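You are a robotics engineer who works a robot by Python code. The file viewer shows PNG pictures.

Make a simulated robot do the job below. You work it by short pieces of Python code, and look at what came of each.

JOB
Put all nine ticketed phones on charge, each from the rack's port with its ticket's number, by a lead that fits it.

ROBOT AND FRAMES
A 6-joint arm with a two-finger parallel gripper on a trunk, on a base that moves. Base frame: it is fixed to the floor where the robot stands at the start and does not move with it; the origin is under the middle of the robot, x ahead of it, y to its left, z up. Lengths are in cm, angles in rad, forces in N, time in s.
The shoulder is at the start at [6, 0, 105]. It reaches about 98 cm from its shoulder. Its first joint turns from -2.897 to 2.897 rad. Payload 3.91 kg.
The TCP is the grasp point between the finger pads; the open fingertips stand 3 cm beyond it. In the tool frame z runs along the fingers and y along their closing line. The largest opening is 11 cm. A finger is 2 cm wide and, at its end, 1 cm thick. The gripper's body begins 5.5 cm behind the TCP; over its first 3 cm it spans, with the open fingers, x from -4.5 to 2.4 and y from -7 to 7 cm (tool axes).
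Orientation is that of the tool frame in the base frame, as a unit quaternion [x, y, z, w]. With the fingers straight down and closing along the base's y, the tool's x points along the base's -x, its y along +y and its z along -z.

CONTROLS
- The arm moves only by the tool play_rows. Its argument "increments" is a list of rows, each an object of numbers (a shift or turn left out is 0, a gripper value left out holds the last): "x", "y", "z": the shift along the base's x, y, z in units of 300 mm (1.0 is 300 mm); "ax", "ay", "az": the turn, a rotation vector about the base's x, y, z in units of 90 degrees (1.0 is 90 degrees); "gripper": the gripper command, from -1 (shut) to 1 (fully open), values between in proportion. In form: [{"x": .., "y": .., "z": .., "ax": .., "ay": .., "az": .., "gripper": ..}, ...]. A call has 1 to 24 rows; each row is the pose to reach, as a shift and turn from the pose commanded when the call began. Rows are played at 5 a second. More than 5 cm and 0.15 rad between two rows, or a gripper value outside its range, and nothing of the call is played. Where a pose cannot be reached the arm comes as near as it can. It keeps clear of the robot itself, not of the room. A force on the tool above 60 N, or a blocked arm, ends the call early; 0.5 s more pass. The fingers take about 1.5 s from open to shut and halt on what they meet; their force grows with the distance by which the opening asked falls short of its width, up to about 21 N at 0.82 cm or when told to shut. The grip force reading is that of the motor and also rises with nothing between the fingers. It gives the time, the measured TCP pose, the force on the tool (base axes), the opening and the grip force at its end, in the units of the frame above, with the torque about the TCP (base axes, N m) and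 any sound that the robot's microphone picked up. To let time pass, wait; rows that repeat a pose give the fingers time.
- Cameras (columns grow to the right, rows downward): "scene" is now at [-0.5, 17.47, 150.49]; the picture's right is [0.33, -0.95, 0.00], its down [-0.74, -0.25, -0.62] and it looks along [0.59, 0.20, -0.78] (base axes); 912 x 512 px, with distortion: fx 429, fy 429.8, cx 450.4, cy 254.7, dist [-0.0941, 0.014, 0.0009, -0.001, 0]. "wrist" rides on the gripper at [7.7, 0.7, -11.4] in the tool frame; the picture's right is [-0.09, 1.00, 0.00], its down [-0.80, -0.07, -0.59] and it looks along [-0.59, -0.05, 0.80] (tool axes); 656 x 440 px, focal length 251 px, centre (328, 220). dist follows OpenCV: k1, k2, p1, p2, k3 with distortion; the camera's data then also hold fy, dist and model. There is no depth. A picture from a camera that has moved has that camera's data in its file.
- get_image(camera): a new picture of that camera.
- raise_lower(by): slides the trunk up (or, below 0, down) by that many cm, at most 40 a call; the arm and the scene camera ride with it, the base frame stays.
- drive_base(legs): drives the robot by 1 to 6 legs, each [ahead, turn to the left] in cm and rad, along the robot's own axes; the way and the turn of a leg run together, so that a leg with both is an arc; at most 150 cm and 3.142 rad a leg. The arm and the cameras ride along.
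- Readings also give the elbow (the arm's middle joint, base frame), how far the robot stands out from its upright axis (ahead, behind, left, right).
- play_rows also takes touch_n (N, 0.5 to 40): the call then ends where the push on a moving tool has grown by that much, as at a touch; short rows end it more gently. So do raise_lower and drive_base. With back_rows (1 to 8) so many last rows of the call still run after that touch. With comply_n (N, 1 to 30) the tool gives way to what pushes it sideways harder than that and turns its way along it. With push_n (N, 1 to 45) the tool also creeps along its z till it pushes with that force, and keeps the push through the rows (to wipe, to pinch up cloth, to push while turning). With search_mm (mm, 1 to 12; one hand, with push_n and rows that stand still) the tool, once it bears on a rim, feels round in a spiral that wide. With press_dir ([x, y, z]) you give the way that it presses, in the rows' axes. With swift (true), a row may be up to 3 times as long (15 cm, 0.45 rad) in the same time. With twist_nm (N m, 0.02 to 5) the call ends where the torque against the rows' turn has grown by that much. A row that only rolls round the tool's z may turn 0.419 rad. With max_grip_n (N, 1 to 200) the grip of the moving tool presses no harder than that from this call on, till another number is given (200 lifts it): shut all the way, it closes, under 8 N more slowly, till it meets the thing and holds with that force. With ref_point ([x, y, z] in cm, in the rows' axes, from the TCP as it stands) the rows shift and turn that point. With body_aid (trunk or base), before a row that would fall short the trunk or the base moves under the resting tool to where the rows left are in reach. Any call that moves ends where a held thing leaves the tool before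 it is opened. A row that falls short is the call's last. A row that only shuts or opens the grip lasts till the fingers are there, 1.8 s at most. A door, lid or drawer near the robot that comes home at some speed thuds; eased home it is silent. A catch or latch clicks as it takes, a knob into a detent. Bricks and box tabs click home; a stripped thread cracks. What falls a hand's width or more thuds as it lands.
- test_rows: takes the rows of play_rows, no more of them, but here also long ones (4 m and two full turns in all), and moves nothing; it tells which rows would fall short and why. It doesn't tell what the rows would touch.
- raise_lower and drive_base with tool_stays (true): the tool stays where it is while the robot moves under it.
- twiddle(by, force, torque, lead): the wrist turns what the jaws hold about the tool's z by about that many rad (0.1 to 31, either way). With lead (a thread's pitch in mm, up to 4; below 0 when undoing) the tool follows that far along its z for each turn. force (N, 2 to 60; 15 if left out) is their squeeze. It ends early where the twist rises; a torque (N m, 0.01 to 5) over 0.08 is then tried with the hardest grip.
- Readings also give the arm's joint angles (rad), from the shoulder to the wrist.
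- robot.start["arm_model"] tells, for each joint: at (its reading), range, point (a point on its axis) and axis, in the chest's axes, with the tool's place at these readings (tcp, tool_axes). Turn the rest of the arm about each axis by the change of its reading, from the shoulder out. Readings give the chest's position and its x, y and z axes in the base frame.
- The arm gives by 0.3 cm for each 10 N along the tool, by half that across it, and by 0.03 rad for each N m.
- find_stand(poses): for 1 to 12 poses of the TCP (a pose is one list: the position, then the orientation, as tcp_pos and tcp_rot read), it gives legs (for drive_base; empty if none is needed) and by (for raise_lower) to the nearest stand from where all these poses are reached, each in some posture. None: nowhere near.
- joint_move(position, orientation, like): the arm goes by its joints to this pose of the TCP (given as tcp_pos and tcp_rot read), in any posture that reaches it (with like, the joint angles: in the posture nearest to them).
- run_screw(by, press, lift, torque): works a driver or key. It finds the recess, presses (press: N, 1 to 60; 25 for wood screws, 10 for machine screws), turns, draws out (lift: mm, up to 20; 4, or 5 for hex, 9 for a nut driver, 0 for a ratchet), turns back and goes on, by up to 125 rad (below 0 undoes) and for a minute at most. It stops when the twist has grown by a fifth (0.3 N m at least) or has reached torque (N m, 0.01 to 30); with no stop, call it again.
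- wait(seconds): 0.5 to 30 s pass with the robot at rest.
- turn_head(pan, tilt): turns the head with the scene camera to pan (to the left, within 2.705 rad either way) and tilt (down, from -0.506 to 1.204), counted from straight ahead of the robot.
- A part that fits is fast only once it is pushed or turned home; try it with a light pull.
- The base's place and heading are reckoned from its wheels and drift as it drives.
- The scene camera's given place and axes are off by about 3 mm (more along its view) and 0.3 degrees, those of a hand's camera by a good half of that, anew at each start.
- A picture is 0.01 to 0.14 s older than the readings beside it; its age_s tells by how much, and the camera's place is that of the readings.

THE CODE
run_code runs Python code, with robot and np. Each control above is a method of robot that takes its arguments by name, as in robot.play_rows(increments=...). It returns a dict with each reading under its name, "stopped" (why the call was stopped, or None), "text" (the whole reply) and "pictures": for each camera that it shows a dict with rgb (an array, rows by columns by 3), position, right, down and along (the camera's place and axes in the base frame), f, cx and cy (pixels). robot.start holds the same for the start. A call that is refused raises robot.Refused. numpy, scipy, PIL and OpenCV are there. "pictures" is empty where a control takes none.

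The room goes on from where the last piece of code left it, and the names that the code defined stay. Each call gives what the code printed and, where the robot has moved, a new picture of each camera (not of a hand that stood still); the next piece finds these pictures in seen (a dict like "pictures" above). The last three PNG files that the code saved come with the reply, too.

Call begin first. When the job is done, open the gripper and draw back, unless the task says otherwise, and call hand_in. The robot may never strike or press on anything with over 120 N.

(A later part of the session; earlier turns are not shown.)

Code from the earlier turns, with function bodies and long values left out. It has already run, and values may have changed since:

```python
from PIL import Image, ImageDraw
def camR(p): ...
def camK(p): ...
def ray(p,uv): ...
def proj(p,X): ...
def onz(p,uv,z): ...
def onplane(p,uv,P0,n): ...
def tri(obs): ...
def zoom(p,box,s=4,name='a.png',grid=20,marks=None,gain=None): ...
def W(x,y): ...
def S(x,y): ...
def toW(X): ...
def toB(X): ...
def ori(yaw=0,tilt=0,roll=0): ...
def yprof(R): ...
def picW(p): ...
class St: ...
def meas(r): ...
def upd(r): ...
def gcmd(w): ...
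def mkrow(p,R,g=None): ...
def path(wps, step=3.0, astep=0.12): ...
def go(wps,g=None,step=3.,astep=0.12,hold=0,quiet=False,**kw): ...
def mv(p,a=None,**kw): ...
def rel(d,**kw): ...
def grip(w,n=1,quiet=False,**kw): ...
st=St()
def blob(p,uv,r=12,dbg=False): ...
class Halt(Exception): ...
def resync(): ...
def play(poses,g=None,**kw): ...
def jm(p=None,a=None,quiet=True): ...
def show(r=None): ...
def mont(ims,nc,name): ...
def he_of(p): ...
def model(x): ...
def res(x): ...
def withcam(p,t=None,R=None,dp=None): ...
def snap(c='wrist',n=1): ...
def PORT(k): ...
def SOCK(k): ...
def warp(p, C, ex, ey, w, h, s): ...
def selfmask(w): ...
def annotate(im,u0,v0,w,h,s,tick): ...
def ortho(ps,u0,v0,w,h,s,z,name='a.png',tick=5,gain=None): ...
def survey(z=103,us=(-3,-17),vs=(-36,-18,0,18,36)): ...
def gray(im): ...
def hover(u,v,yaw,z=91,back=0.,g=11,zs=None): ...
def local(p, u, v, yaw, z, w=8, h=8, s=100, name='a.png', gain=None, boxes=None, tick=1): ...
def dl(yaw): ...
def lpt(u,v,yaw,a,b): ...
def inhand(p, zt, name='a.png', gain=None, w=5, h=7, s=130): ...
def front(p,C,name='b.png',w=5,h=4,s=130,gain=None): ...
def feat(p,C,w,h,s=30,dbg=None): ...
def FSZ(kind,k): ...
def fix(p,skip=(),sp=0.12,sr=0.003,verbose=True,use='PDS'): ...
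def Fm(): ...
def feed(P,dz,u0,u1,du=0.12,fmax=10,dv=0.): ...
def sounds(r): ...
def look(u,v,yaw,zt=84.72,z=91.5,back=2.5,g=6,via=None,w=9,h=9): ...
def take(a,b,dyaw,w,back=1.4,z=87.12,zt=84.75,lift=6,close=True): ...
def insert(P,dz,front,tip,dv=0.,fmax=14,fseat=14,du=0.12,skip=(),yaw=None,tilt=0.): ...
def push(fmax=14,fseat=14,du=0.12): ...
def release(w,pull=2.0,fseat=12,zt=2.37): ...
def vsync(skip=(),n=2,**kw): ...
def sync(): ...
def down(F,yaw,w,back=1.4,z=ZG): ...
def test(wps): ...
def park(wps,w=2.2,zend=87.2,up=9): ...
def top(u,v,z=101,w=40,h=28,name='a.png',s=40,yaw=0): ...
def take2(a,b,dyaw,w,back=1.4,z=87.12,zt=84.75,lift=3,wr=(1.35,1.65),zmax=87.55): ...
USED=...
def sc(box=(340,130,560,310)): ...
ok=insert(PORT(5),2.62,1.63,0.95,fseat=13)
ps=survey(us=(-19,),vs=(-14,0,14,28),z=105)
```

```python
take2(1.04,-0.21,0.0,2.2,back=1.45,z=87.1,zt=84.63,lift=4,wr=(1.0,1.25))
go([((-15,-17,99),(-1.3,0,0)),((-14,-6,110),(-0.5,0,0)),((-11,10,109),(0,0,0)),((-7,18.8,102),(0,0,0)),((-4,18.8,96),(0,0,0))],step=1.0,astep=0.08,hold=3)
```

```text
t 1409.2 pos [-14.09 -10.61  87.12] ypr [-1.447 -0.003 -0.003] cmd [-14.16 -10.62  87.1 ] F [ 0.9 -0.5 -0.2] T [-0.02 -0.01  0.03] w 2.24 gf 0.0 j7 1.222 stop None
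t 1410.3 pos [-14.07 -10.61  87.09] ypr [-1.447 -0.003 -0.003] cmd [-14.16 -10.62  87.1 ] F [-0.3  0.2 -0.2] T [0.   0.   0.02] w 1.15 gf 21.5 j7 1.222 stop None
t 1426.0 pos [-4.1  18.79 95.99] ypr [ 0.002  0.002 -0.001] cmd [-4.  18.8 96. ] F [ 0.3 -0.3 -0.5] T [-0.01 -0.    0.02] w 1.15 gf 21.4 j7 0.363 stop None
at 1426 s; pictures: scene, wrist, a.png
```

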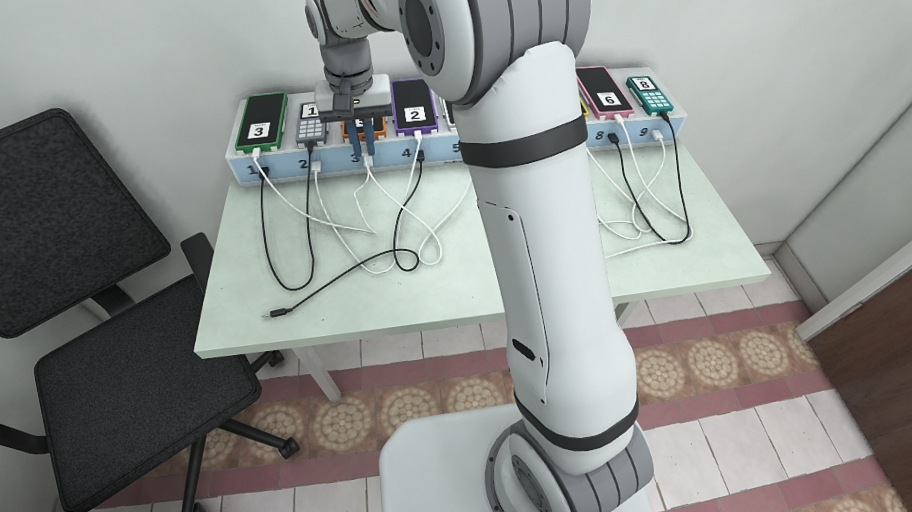

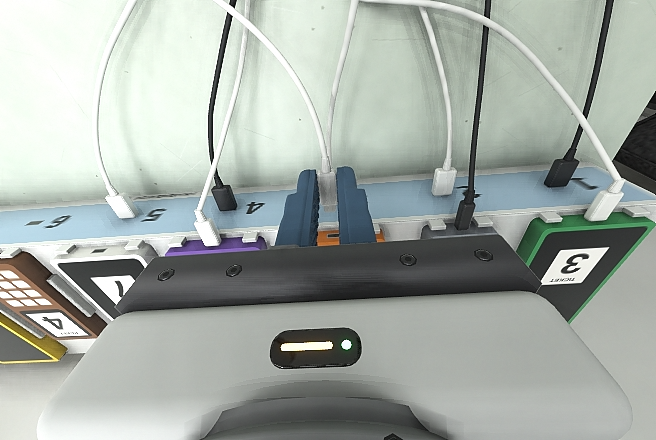

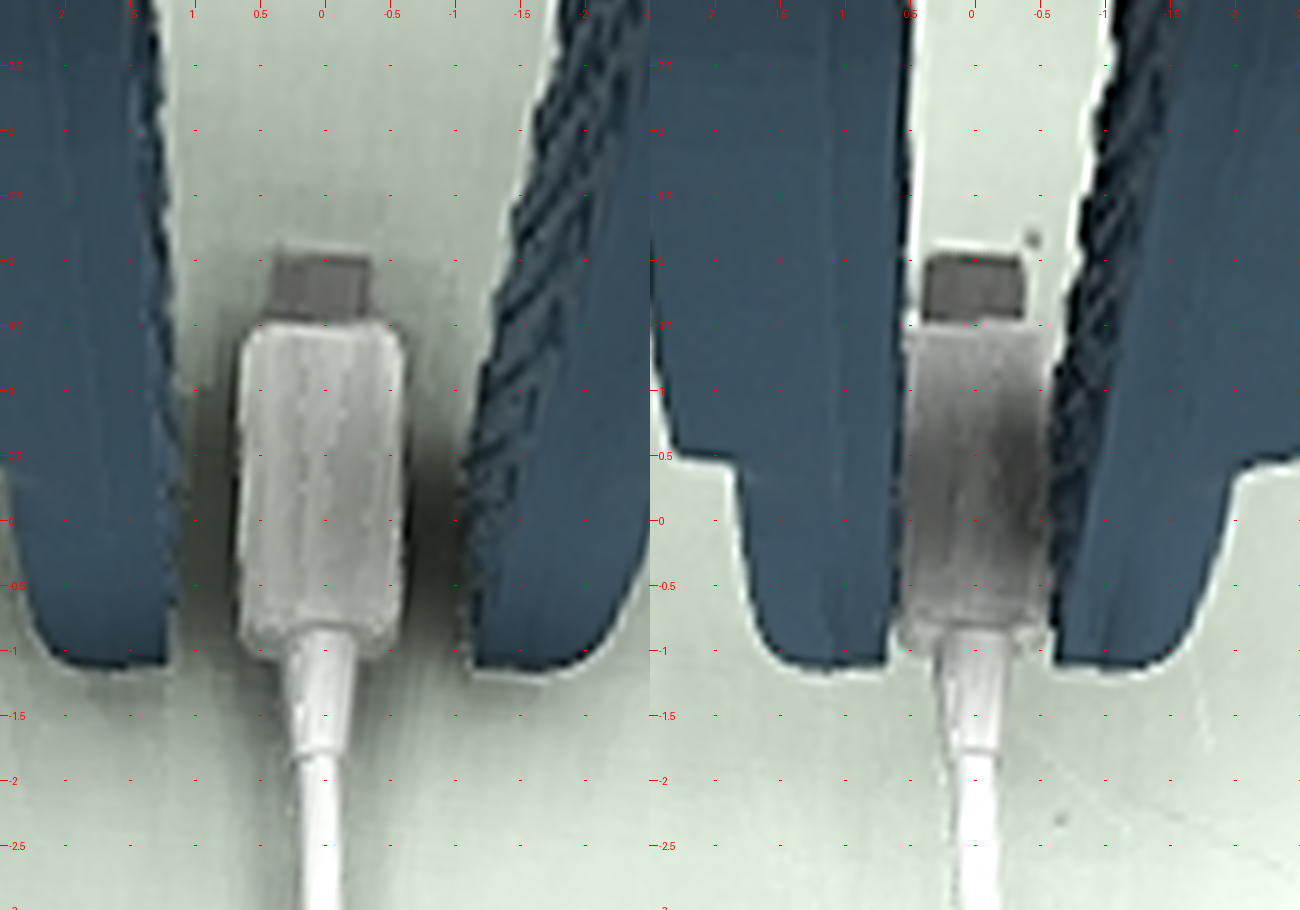

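```python
ok=insert(SOCK(3),2.69,1.5,0.7,fmax=12.5,fseat=12,du=0.1)
print(ok)
```

```text
fix [ 0.075 -0.     0.003] [-0.002  0.     0.003] S3(0.2,-0.1) D4(-0.3,0.0) D5(-0.6,0.2) S5(0.4,-0.1)
fix [-0.014 -0.049 -0.066] [0.    0.001 0.004] S3(-0.3,-0.1) D4(0.1,-0.1) D5(-0.6,0.1) S5(0.3,0.0)
gap 0.85 meas 0.83 F [ 0.1 -0.2  0.2] dv 0.00 dz 2.69 w 1.15
gap 0.75 meas 0.85 F [-0.4  0.1 -0.6] dv 0.00 dz 2.69 w 1.15
gap 0.65 meas 0.65 F [-0.6  0.4  0.6] dv 0.00 dz 2.69 w 1.15
gap 0.55 meas 0.61 F [-1.4  0.3 -1.5] dv 0.00 dz 2.69 w 1.15
gap 0.45 meas 0.57 F [-2.4  0.2 -0.8] dv 0.00 dz 2.66 w 1.15
gap 0.35 meas 0.49 F [-4.2  0.3 -0.1] dv 0.00 dz 2.65 w 1.15
gap 0.25 meas 0.47 F [-5.4  0.4  0.1] dv 0.00 dz 2.65 w 1.15
gap 0.15 meas 0.44 F [-6.7  0.6 -0.1] dv 0.00 dz 2.65 w 1.15
gap 0.05 meas 0.40 F [-7.6 -0.6  0. ] dv 0.00 dz 2.65 w 1.15
gap -0.05 meas 0.27 F [-8.9 -0.9 -0. ] dv 0.00 dz 2.65 w 1.15
gap -0.15 meas 0.25 F [-9.8 -0.7 -0.3] dv -0.01 dz 2.65 w 1.15
gap -0.25 meas 0.05 F [-8.  -0.6 -0.5] dv -0.01 dz 2.65 w 1.15 heard: snap
gap -0.35 meas -0.07 F [-8.5  0.9 -0.4] dv -0.01 dz 2.65 w 1.15
gap -0.45 meas -0.08 F [-10.8  -0.4  -0.1] dv 0.00 dz 2.65 w 1.15
gap -0.55 meas -0.09 F [-13.5  -1.5   0.1] dv 0.00 dz 2.65 w 1.15
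True
at 1442 s; pictures: scene, wrist
```

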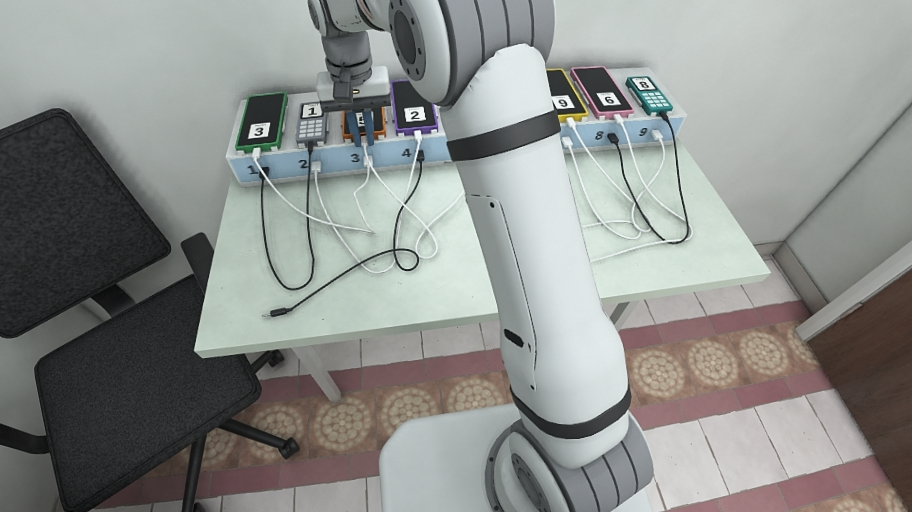

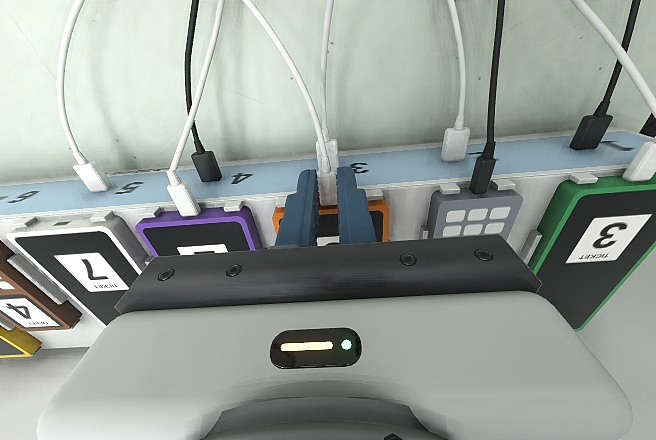

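```python
release(2.3,fseat=10,zt=2.47); USED.append(('S',3))
mv((-10,10,104),quiet=True); sync()
look(-20.6,-2.3,1.66,zt=84.63,via=[((-18,-2,103),(1.66,0,0))])
```

```text
pull test held: True -0.40/-0.08/-8.8 -0.25/-0.06/-6.2 -0.10/-0.05/-1.5 -0.05/-0.05/-0.9 -0.00/-0.06/1.4 0.05/-0.06/2.1 -0.05/-0.06/1.7 -0.15/-0.10/-2.1 -0.25/-0.11/-3.3 -0.35/-0.11/-5.6 -0.45/-0.08/-8.8 -0.55/-0.09/-11.5 -0.43/-0.08/-8.6 -0.31/-0.07/-6.2 -0.19/-0.06/-3.1 -0.13/-0.05/-2.4 -0.07/-0.02/-1.1
t 1460.5 pos [ -1.88  18.78 102.93] ypr [-0.009  0.001  0.002] cmd [ -1.81  18.79 103.  ] F [-0.   0.1 -0.3] T [-0.01  0.01  0.01] w 2.33 gf 0.1 j7 0.358 stop None
at 1468 s; pictures: scene, wrist, b.png, a.png
```

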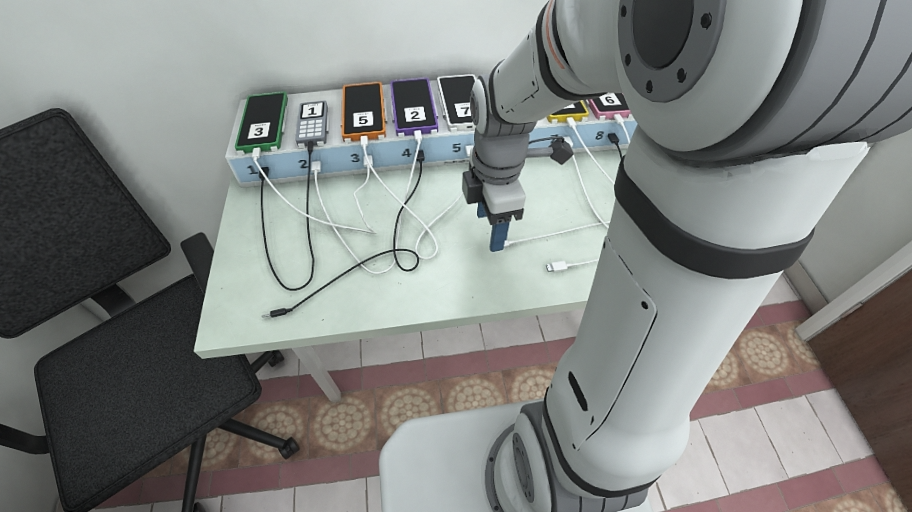

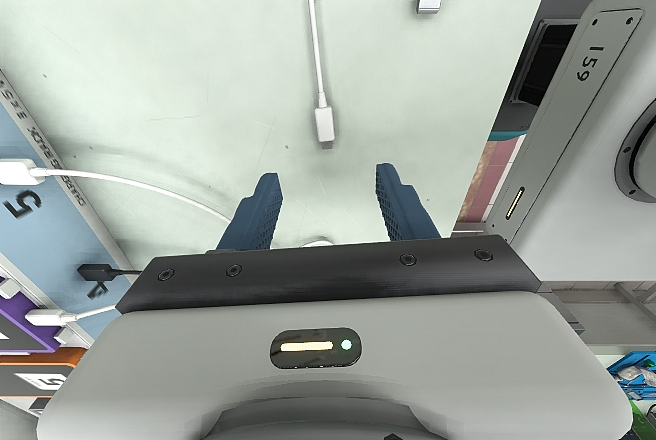

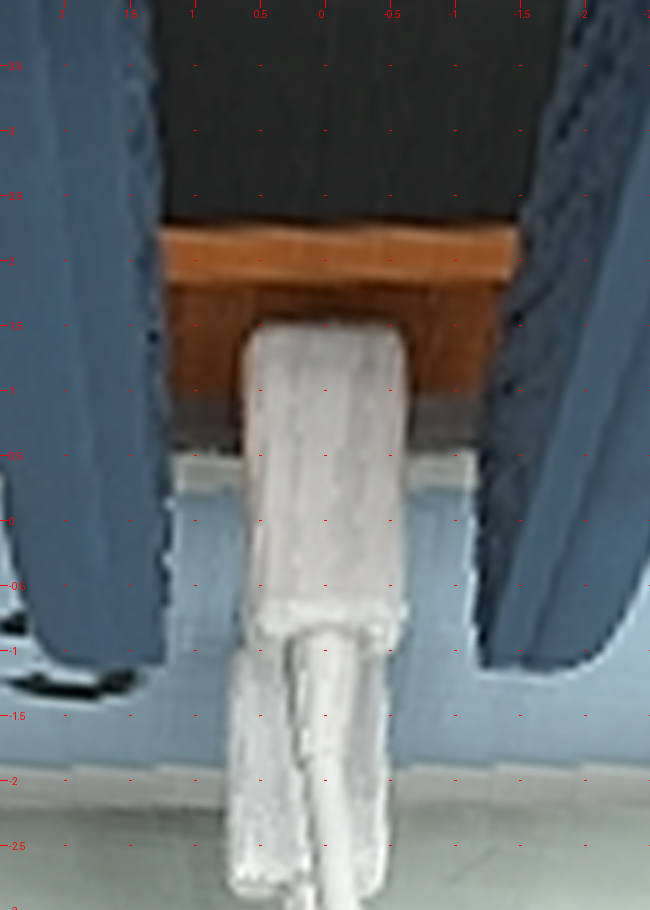

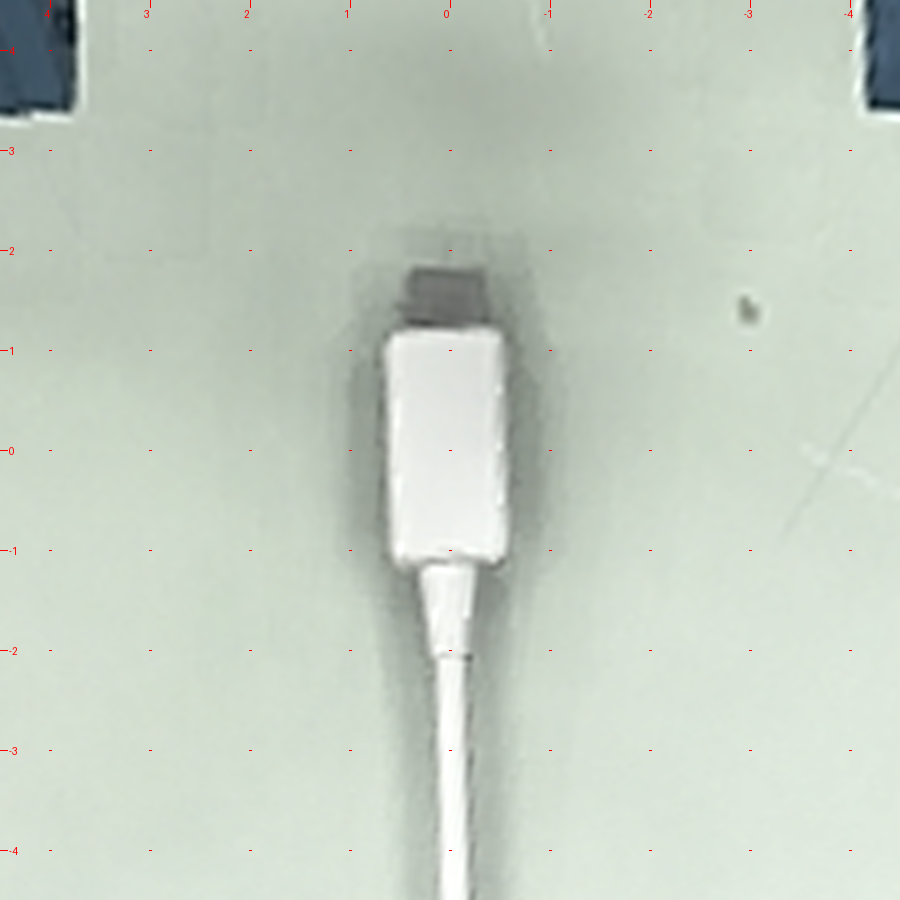

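```python
LK=st.look
mv((-20,-4,103),(0.8,0,0),quiet=True)
pa=top(-18,-27,z=103,w=36,h=28,s=40,name='a.png')
```

```text
at 1472 s; pictures: scene, wrist, a.png
```

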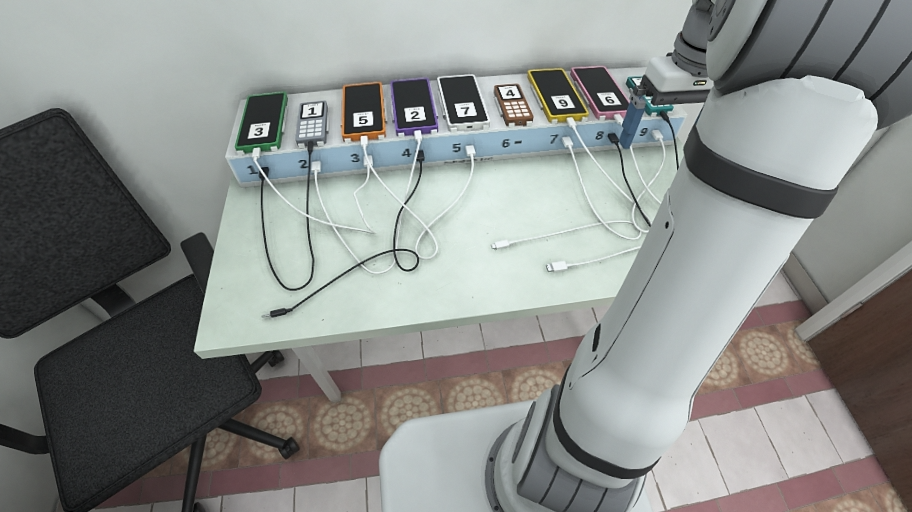

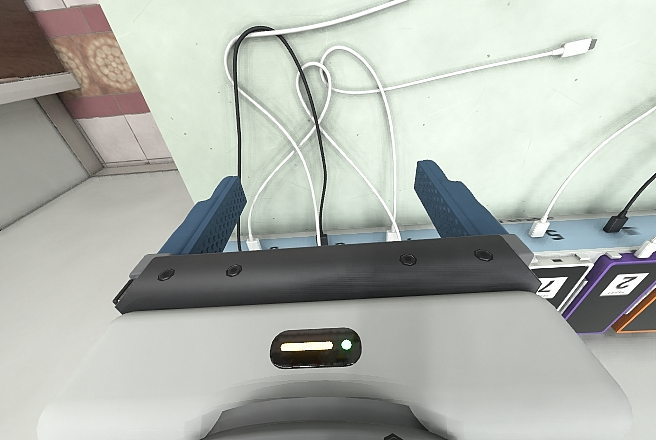

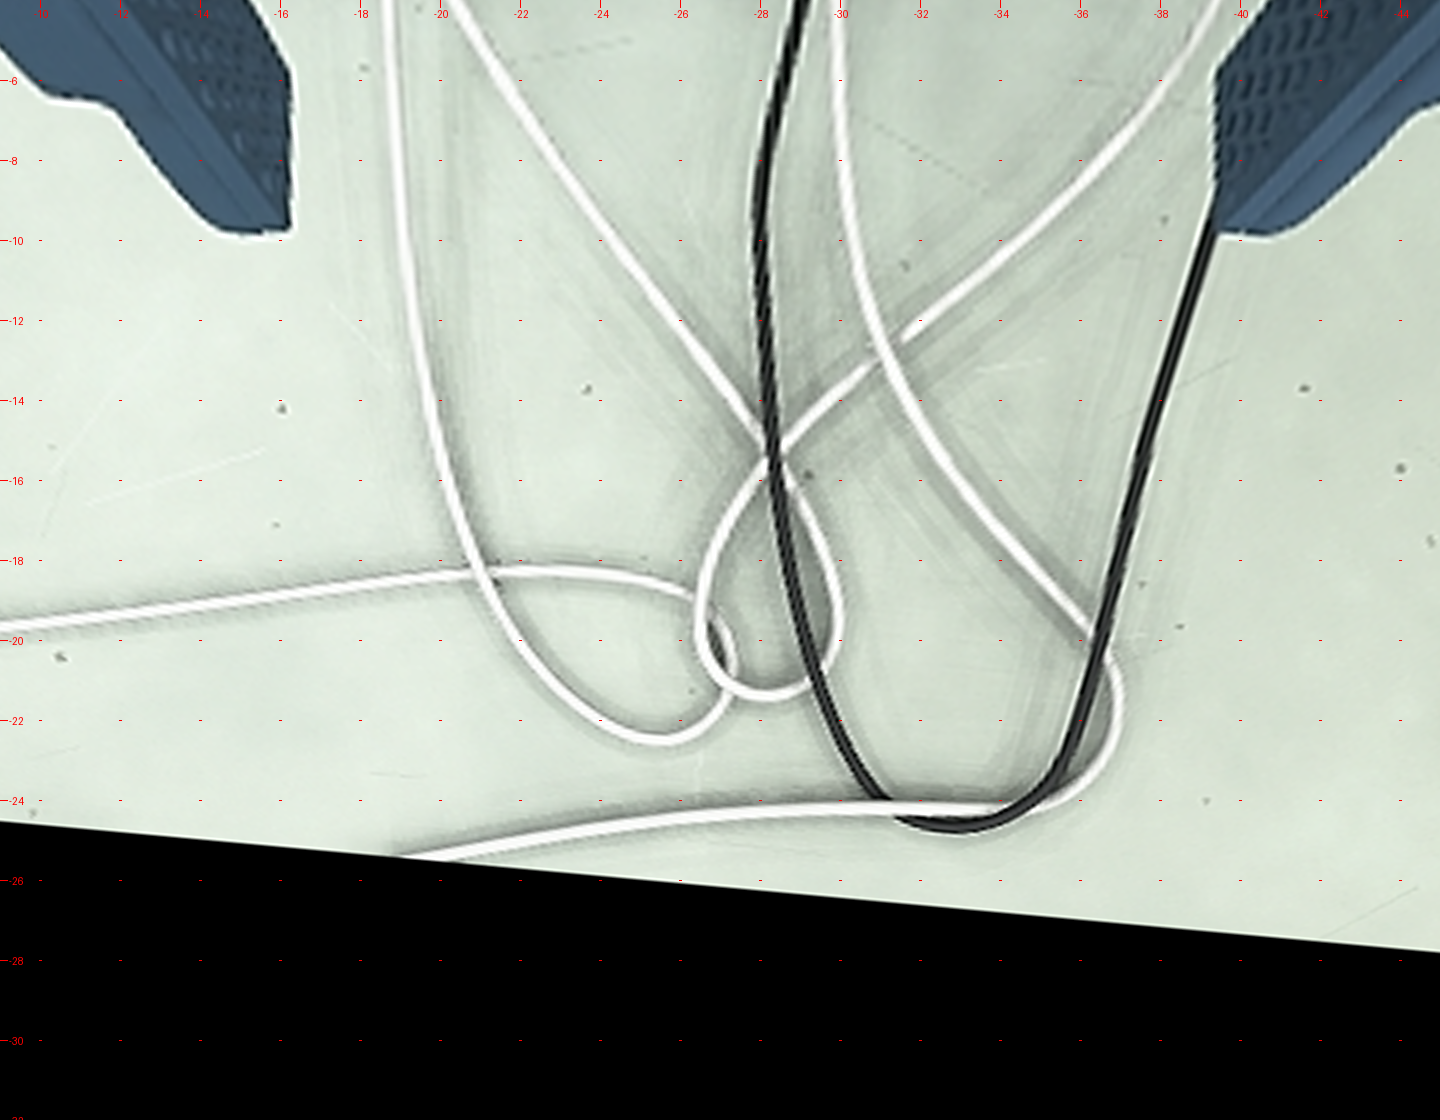

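```python
look(-20.6,-2.3,1.66,zt=84.63,via=[((-18,-4,103),(1.66,0,0))])
Image.open('a.png').save('c.png')
take2(1.22,0.05,0.02,2.2,back=1.45,z=87.1,zt=84.63,lift=4,wr=(1.0,1.25))
```

```text
t 1482.0 pos [-20.57  -2.47  87.03] ypr [1.677 0.002 0.001] cmd [-20.6   -2.53  87.1 ] F [ 0.3  0.1 -0.4] T [ 0.02 -0.    0.  ] w 2.13 gf 0.0 j7 -1.723 stop None
t 1483.3 pos [-20.57  -2.46  87.02] ypr [1.677 0.002 0.001] cmd [-20.6   -2.53  87.1 ] F [ 0.1 -0.2  0.1] T [-0.01 -0.01  0.03] w 1.14 gf 20.8 j7 -1.723 stop None
at 1485 s; pictures: scene, wrist, c.png, a.png
```

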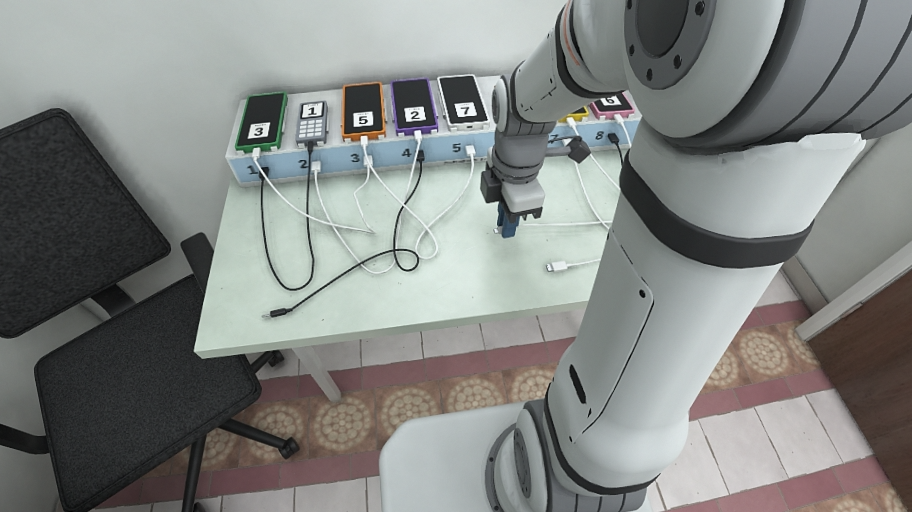

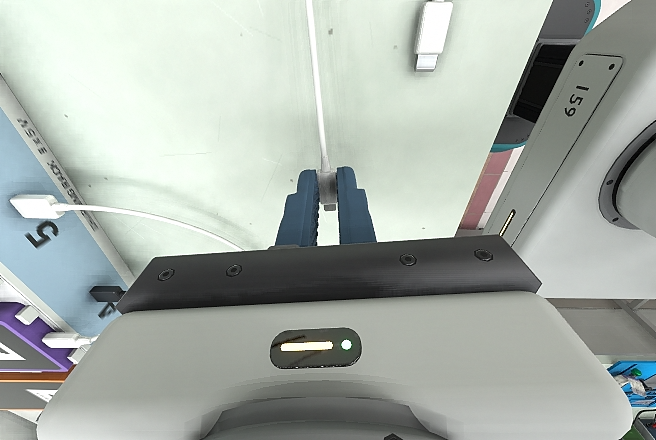

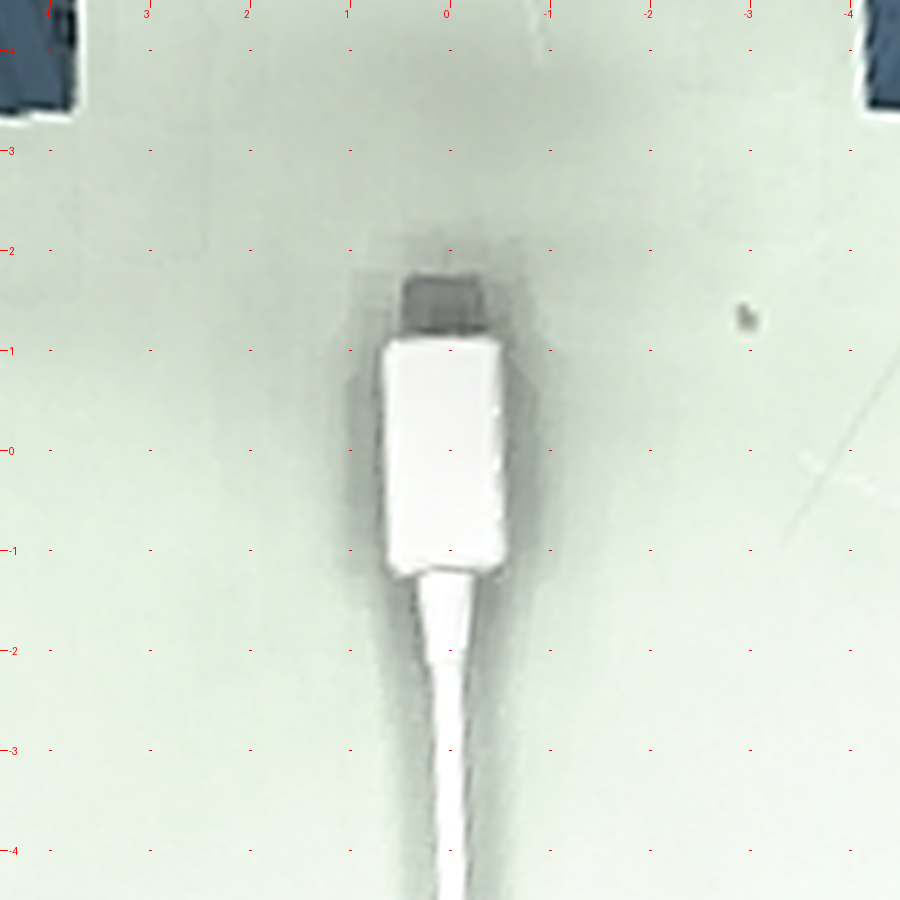

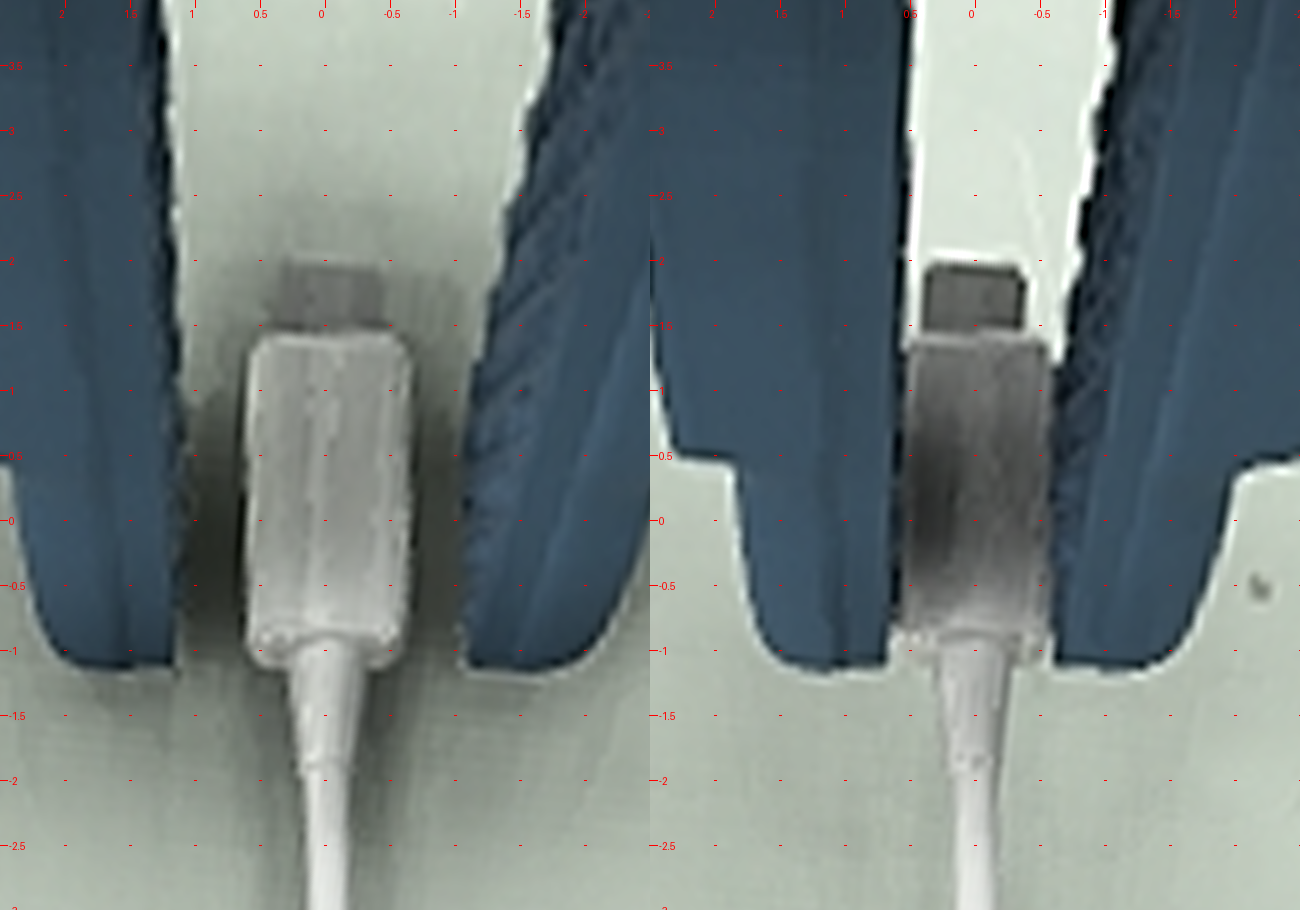

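```python
go([((-16,-3,97),(0.9,0,0)),((-9,-1,98),(0,0,0)),((-4,-0.4,96),(0,0,0))],step=0.8,astep=0.08,hold=3)
```

```text
t 1491.5 pos [-4.02 -0.47 95.93] ypr [ 0.     0.001 -0.004] cmd [-4.  -0.4 96. ] F [-0.1  0.2  0. ] T [-0.01 -0.   -0.03] w 1.14 gf 20.3 j7 0.016 stop None
at 1492 s; pictures: scene, wrist
```

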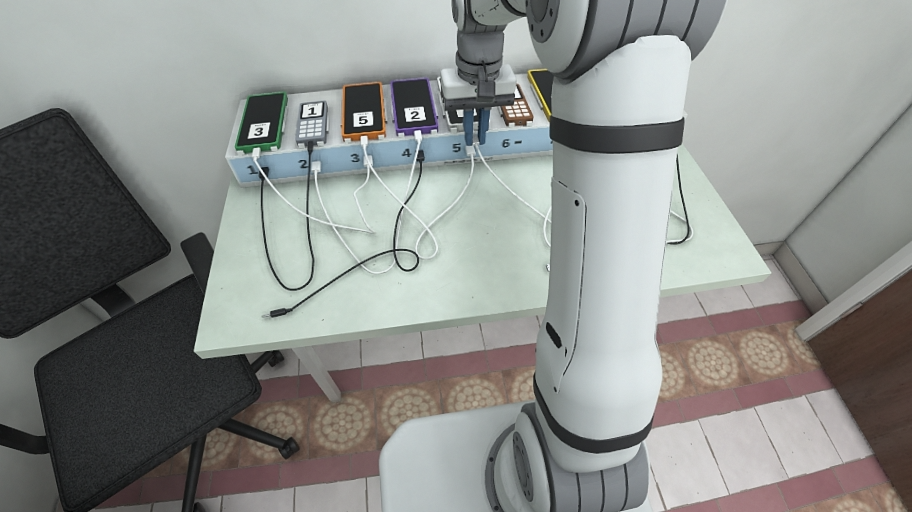

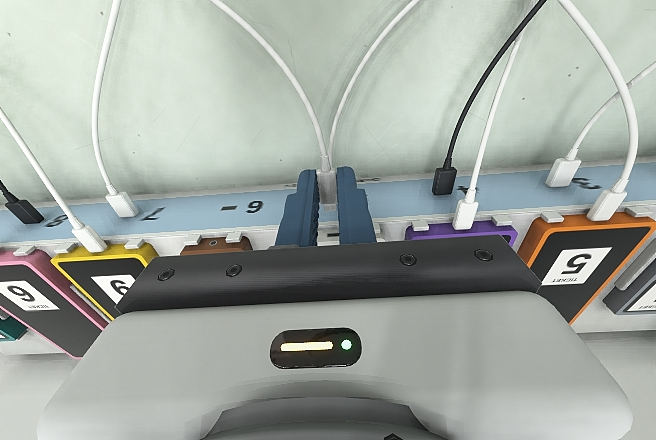

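```python
ok=insert(SOCK(5),2.62,1.44,0.7,fmax=12.5,fseat=12,du=0.1)
print(ok)
```

```text
fix [-0.048 -0.003 -0.001] [-0.005  0.001  0.004] D3(-0.0,-0.1) S5(-0.0,0.0) P6(0.3,0.2) D6(-0.3,-0.0) S6(0.2,-0.1) D7(-0.2,0.0)
fix [ 0.042 -0.02   0.021] [-0.006 -0.     0.004] D3(-0.0,-0.1) S5(-0.1,0.1) P6(0.4,0.1) D6(-0.3,0.0) S6(0.3,-0.1) D7(-0.3,0.1)
gap 0.85 meas 0.92 F [-0.   0.1 -0.4] dv 0.00 dz 2.62 w 1.14
gap 0.75 meas 0.67 F [0.4 0.4 0. ] dv 0.00 dz 2.62 w 1.14
gap 0.65 meas 0.74 F [-0.7  0.2  1.1] dv 0.00 dz 2.62 w 1.14
gap 0.55 meas 0.70 F [-1.8  0.2  0.5] dv 0.00 dz 2.64 w 1.14
gap 0.45 meas 0.43 F [-2.   0.3  0.2] dv 0.00 dz 2.64 w 1.14
gap 0.35 meas 0.46 F [-3.5 -0.3  1.4] dv 0.00 dz 2.64 w 1.14
gap 0.25 meas 0.40 F [-5.5 -1.1  0.3] dv 0.00 dz 2.67 w 1.14
gap 0.15 meas 0.31 F [-6.8 -1.   0.6] dv -0.01 dz 2.67 w 1.14
gap 0.05 meas 0.28 F [-7.6  0.8  0.9] dv -0.03 dz 2.67 w 1.14
gap -0.05 meas 0.26 F [-9.4 -0.7  1.3] dv -0.02 dz 2.68 w 1.14
gap -0.15 meas 0.23 F [-10.2   0.8   1.4] dv -0.02 dz 2.70 w 1.14
gap -0.25 meas 0.07 F [-7.6  1.2  1.2] dv -0.01 dz 2.73 w 1.14 heard: snap
gap -0.35 meas -0.16 F [-8.7 -0.6 -0.5] dv 0.01 dz 2.75 w 1.14
gap -0.45 meas -0.17 F [-11.4  -1.   -1.3] dv 0.01 dz 2.75 w 1.14
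gap -0.55 meas -0.17 F [-14.1  -0.6   1. ] dv -0.00 dz 2.73 w 1.14
True
at 1508 s; pictures: scene, wrist
```

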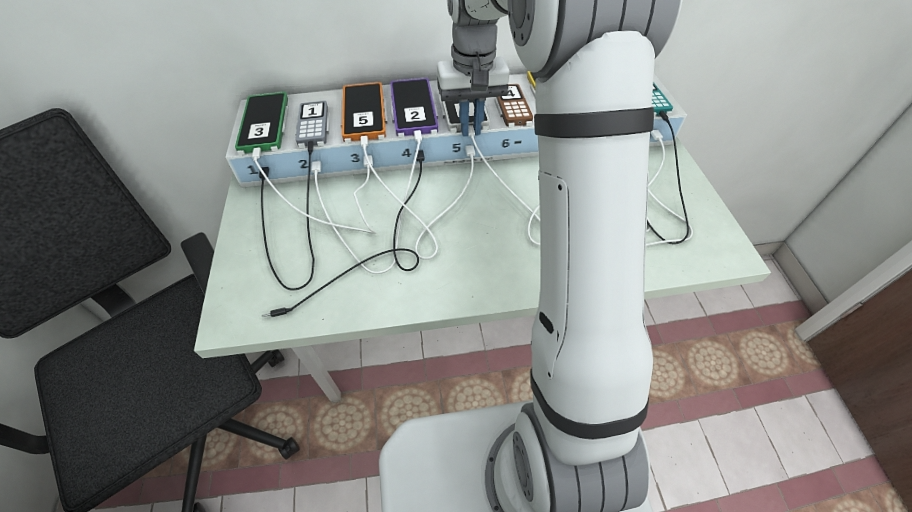

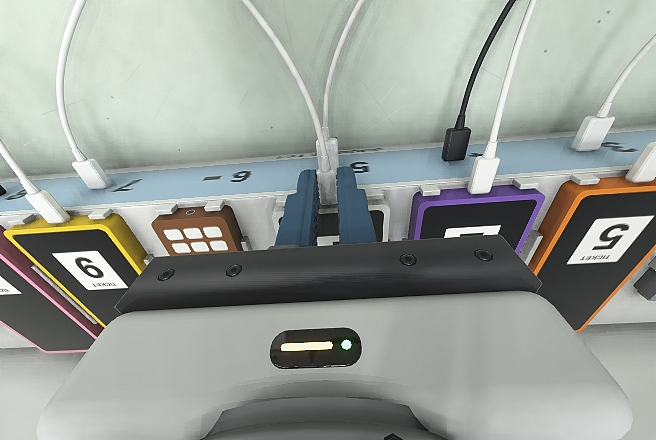

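```python
release(2.3,fseat=10,zt=2.42); USED.append(('S',5))
mv((-10,-4,104),quiet=True); sync()
look(-26.4,-10.5,1.55,zt=84.72,z=92.5,via=[((-24,-9,103),(1.55,0,0))],w=12,h=10)
```

```text
pull test held: True -0.40/-0.17/-9.3 -0.25/-0.15/-5.6 -0.10/-0.14/-0.3 -0.05/-0.13/-0.7 -0.00/-0.06/1.0 0.05/-0.03/1.7 0.10/-0.03/1.2 0.15/-0.01/4.7 0.05/-0.03/3.0 -0.05/-0.03/-0.0 -0.15/-0.11/-1.1 -0.25/-0.12/-2.8 -0.35/-0.04/-8.9 -0.45/-0.05/-10.8 -0.33/-0.05/-8.1 -0.21/-0.04/-5.6 -0.15/-0.03/-2.9 -0.09/-0.02/-1.0
t 1527.1 pos [ -1.69  -0.33 103.  ] ypr [-0.009 -0.001 -0.004] cmd [ -1.82  -0.4  103.  ] F [ 0.   0.2 -0.2] T [0.02 0.01 0.01] w 2.33 gf 0.0 j7 0.024 stop None
at 1534 s; pictures: scene, wrist, b.png, a.png
```

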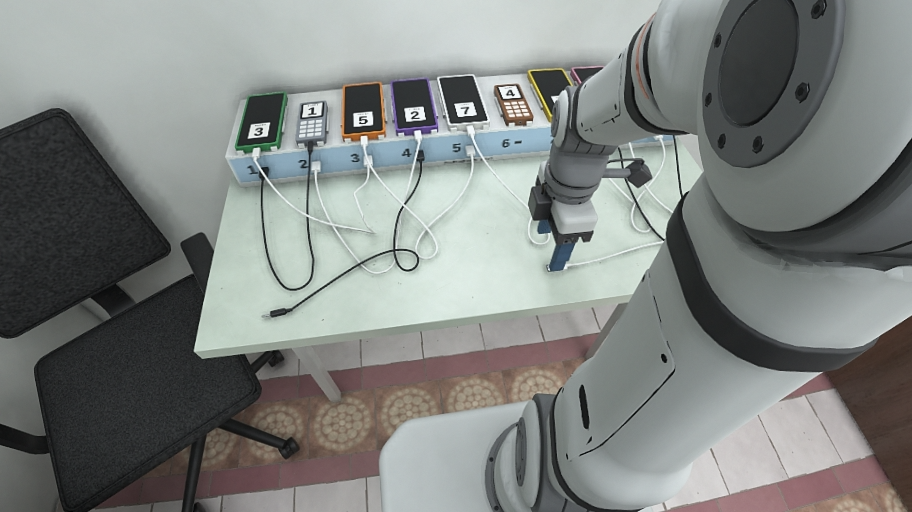

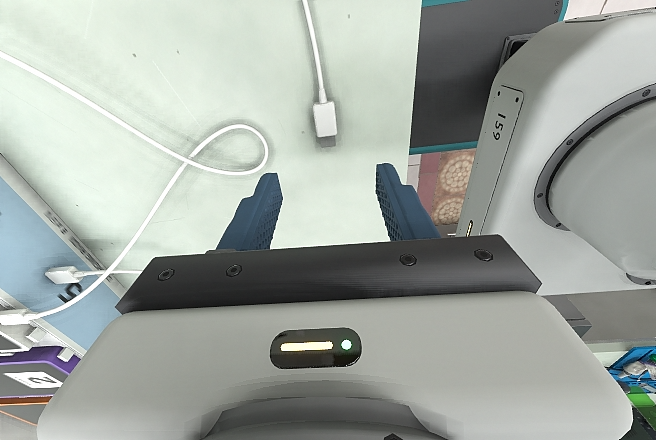

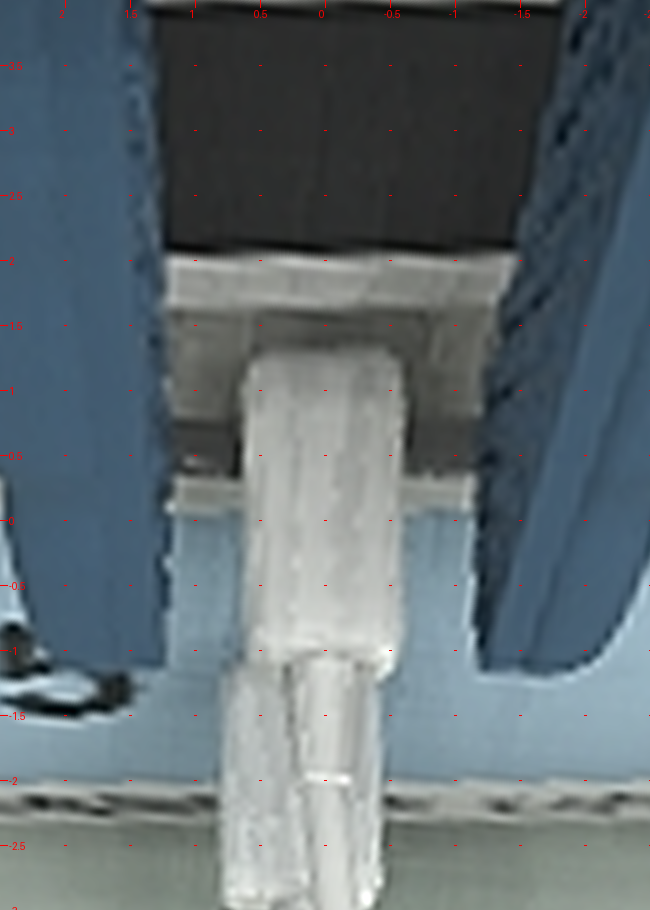

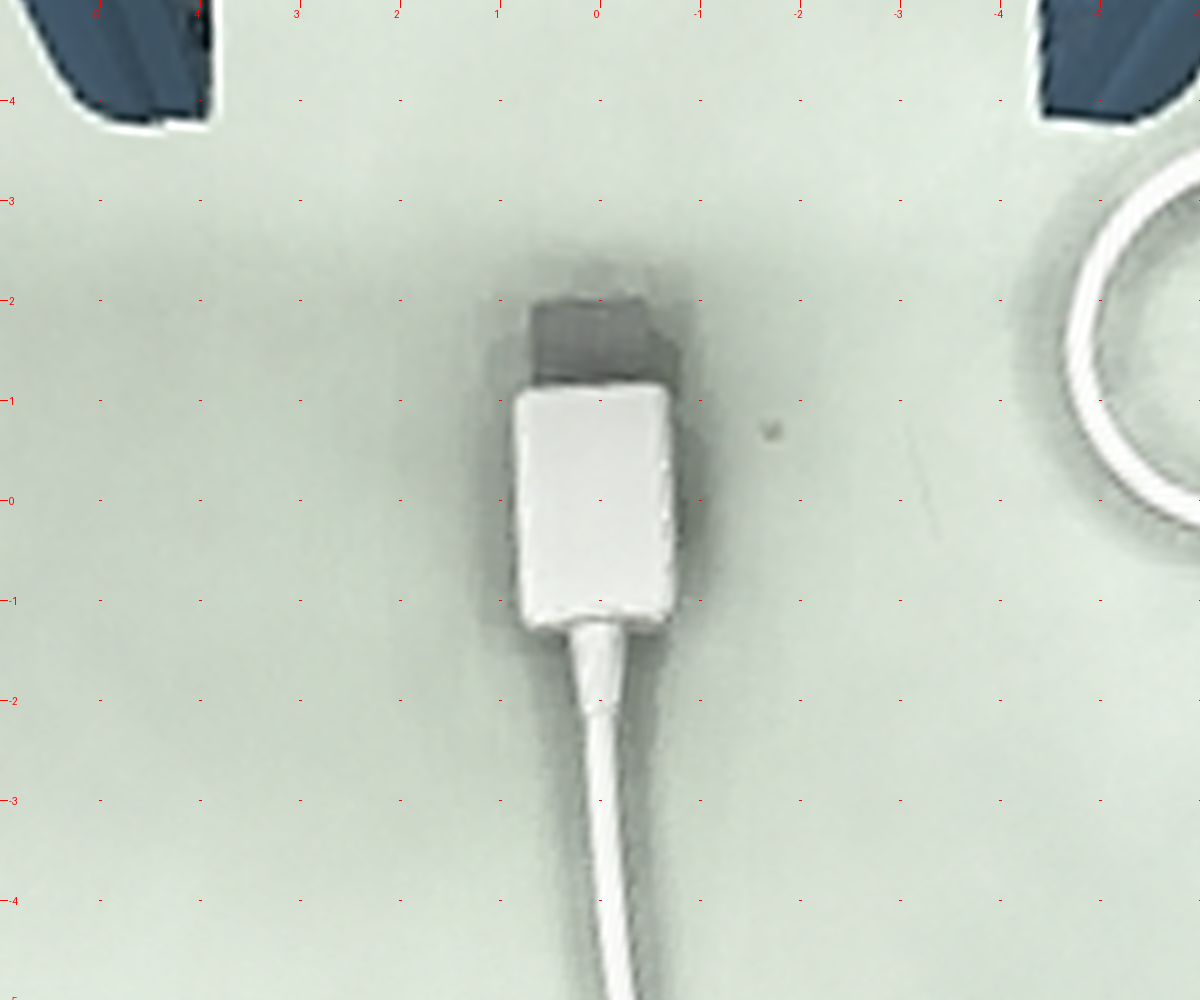

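```python
take2(1.15,0.1,0.035,2.8,back=1.4,z=87.12,zt=84.75,lift=4)
go([((-24,-6,96),(1.4,0,0)),((-17,-6,99),(0.8,0,0))],step=0.8,astep=0.08,hold=3,touch_n=2.5)
```

```text
t 1538.3 pos [-26.38 -10.62  86.98] ypr [1.579 0.001 0.003] cmd [-26.46 -10.75  87.12] F [ 0.2 -0.  -0.1] T [ 0.02 -0.02  0.01] w 2.83 gf 0.0 j7 -1.897 stop None
t 1539.6 pos [-26.48 -10.82  87.04] ypr [1.588 0.002 0.001] cmd [-26.46 -10.75  87.12] F [ 0.  -0.3  1.1] T [-0.02  0.02  0.  ] w 1.49 gf 21.5 j7 -1.906 stop None
t 1547.6 pos [-17.03  -6.09  98.92] ypr [ 0.804 -0.001 -0.004] cmd [-17.  -6.  99.] F [-0.2  0.  -0.4] T [ 0.   -0.03  0.  ] w 1.49 gf 20.8 j7 -0.925 stop None
at 1548 s; pictures: scene, wrist, a.png
```

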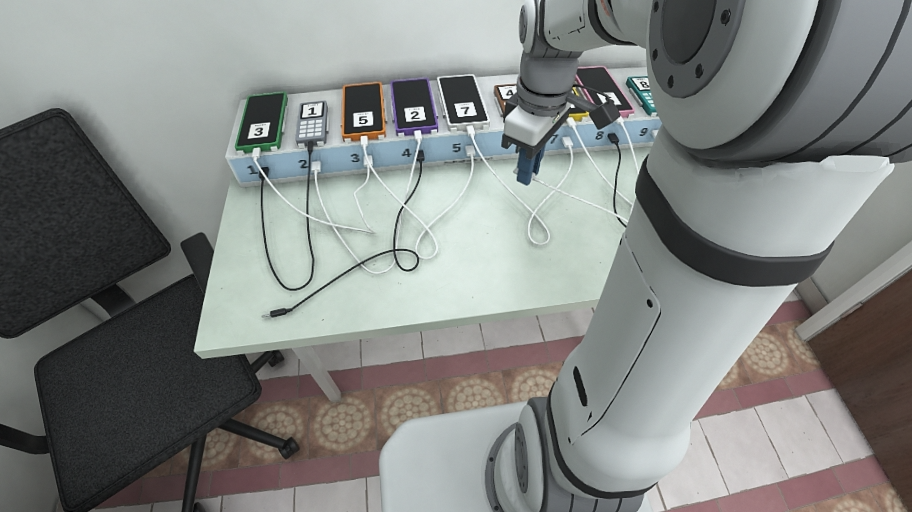

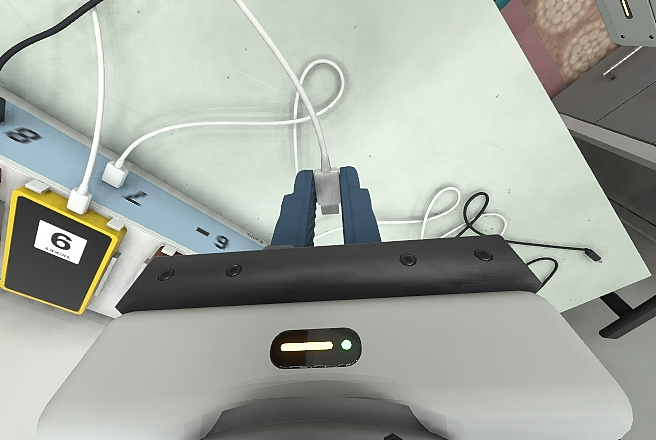

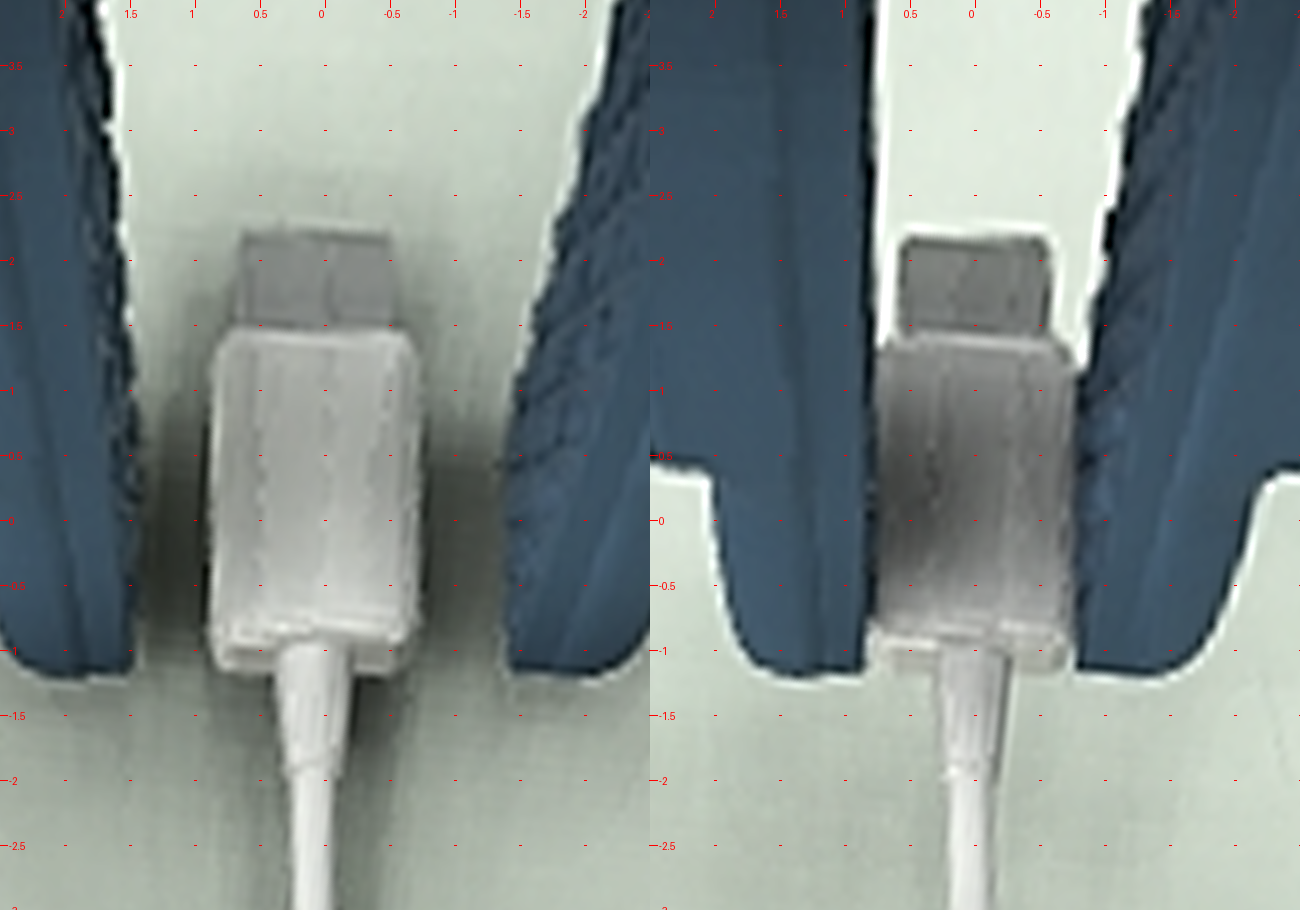

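```python
go([((-9,-10,98),(0,0,0)),((-4.4,-10,92),(0,0,0))],step=0.8,astep=0.08,hold=3,touch_n=2.5)
inhand(snap(n=2),2.28)
```

```text
t 1555.2 pos [-4.43 -9.97 92.08] ypr [ 0.002 -0.     0.   ] cmd [ -4.4 -10.   92. ] F [ 0.5  0.3 -0.3] T [0.02 0.02 0.02] w 1.49 gf 21.4 j7 -0.171 stop None
at 1555 s; pictures: scene, wrist, a.png
```

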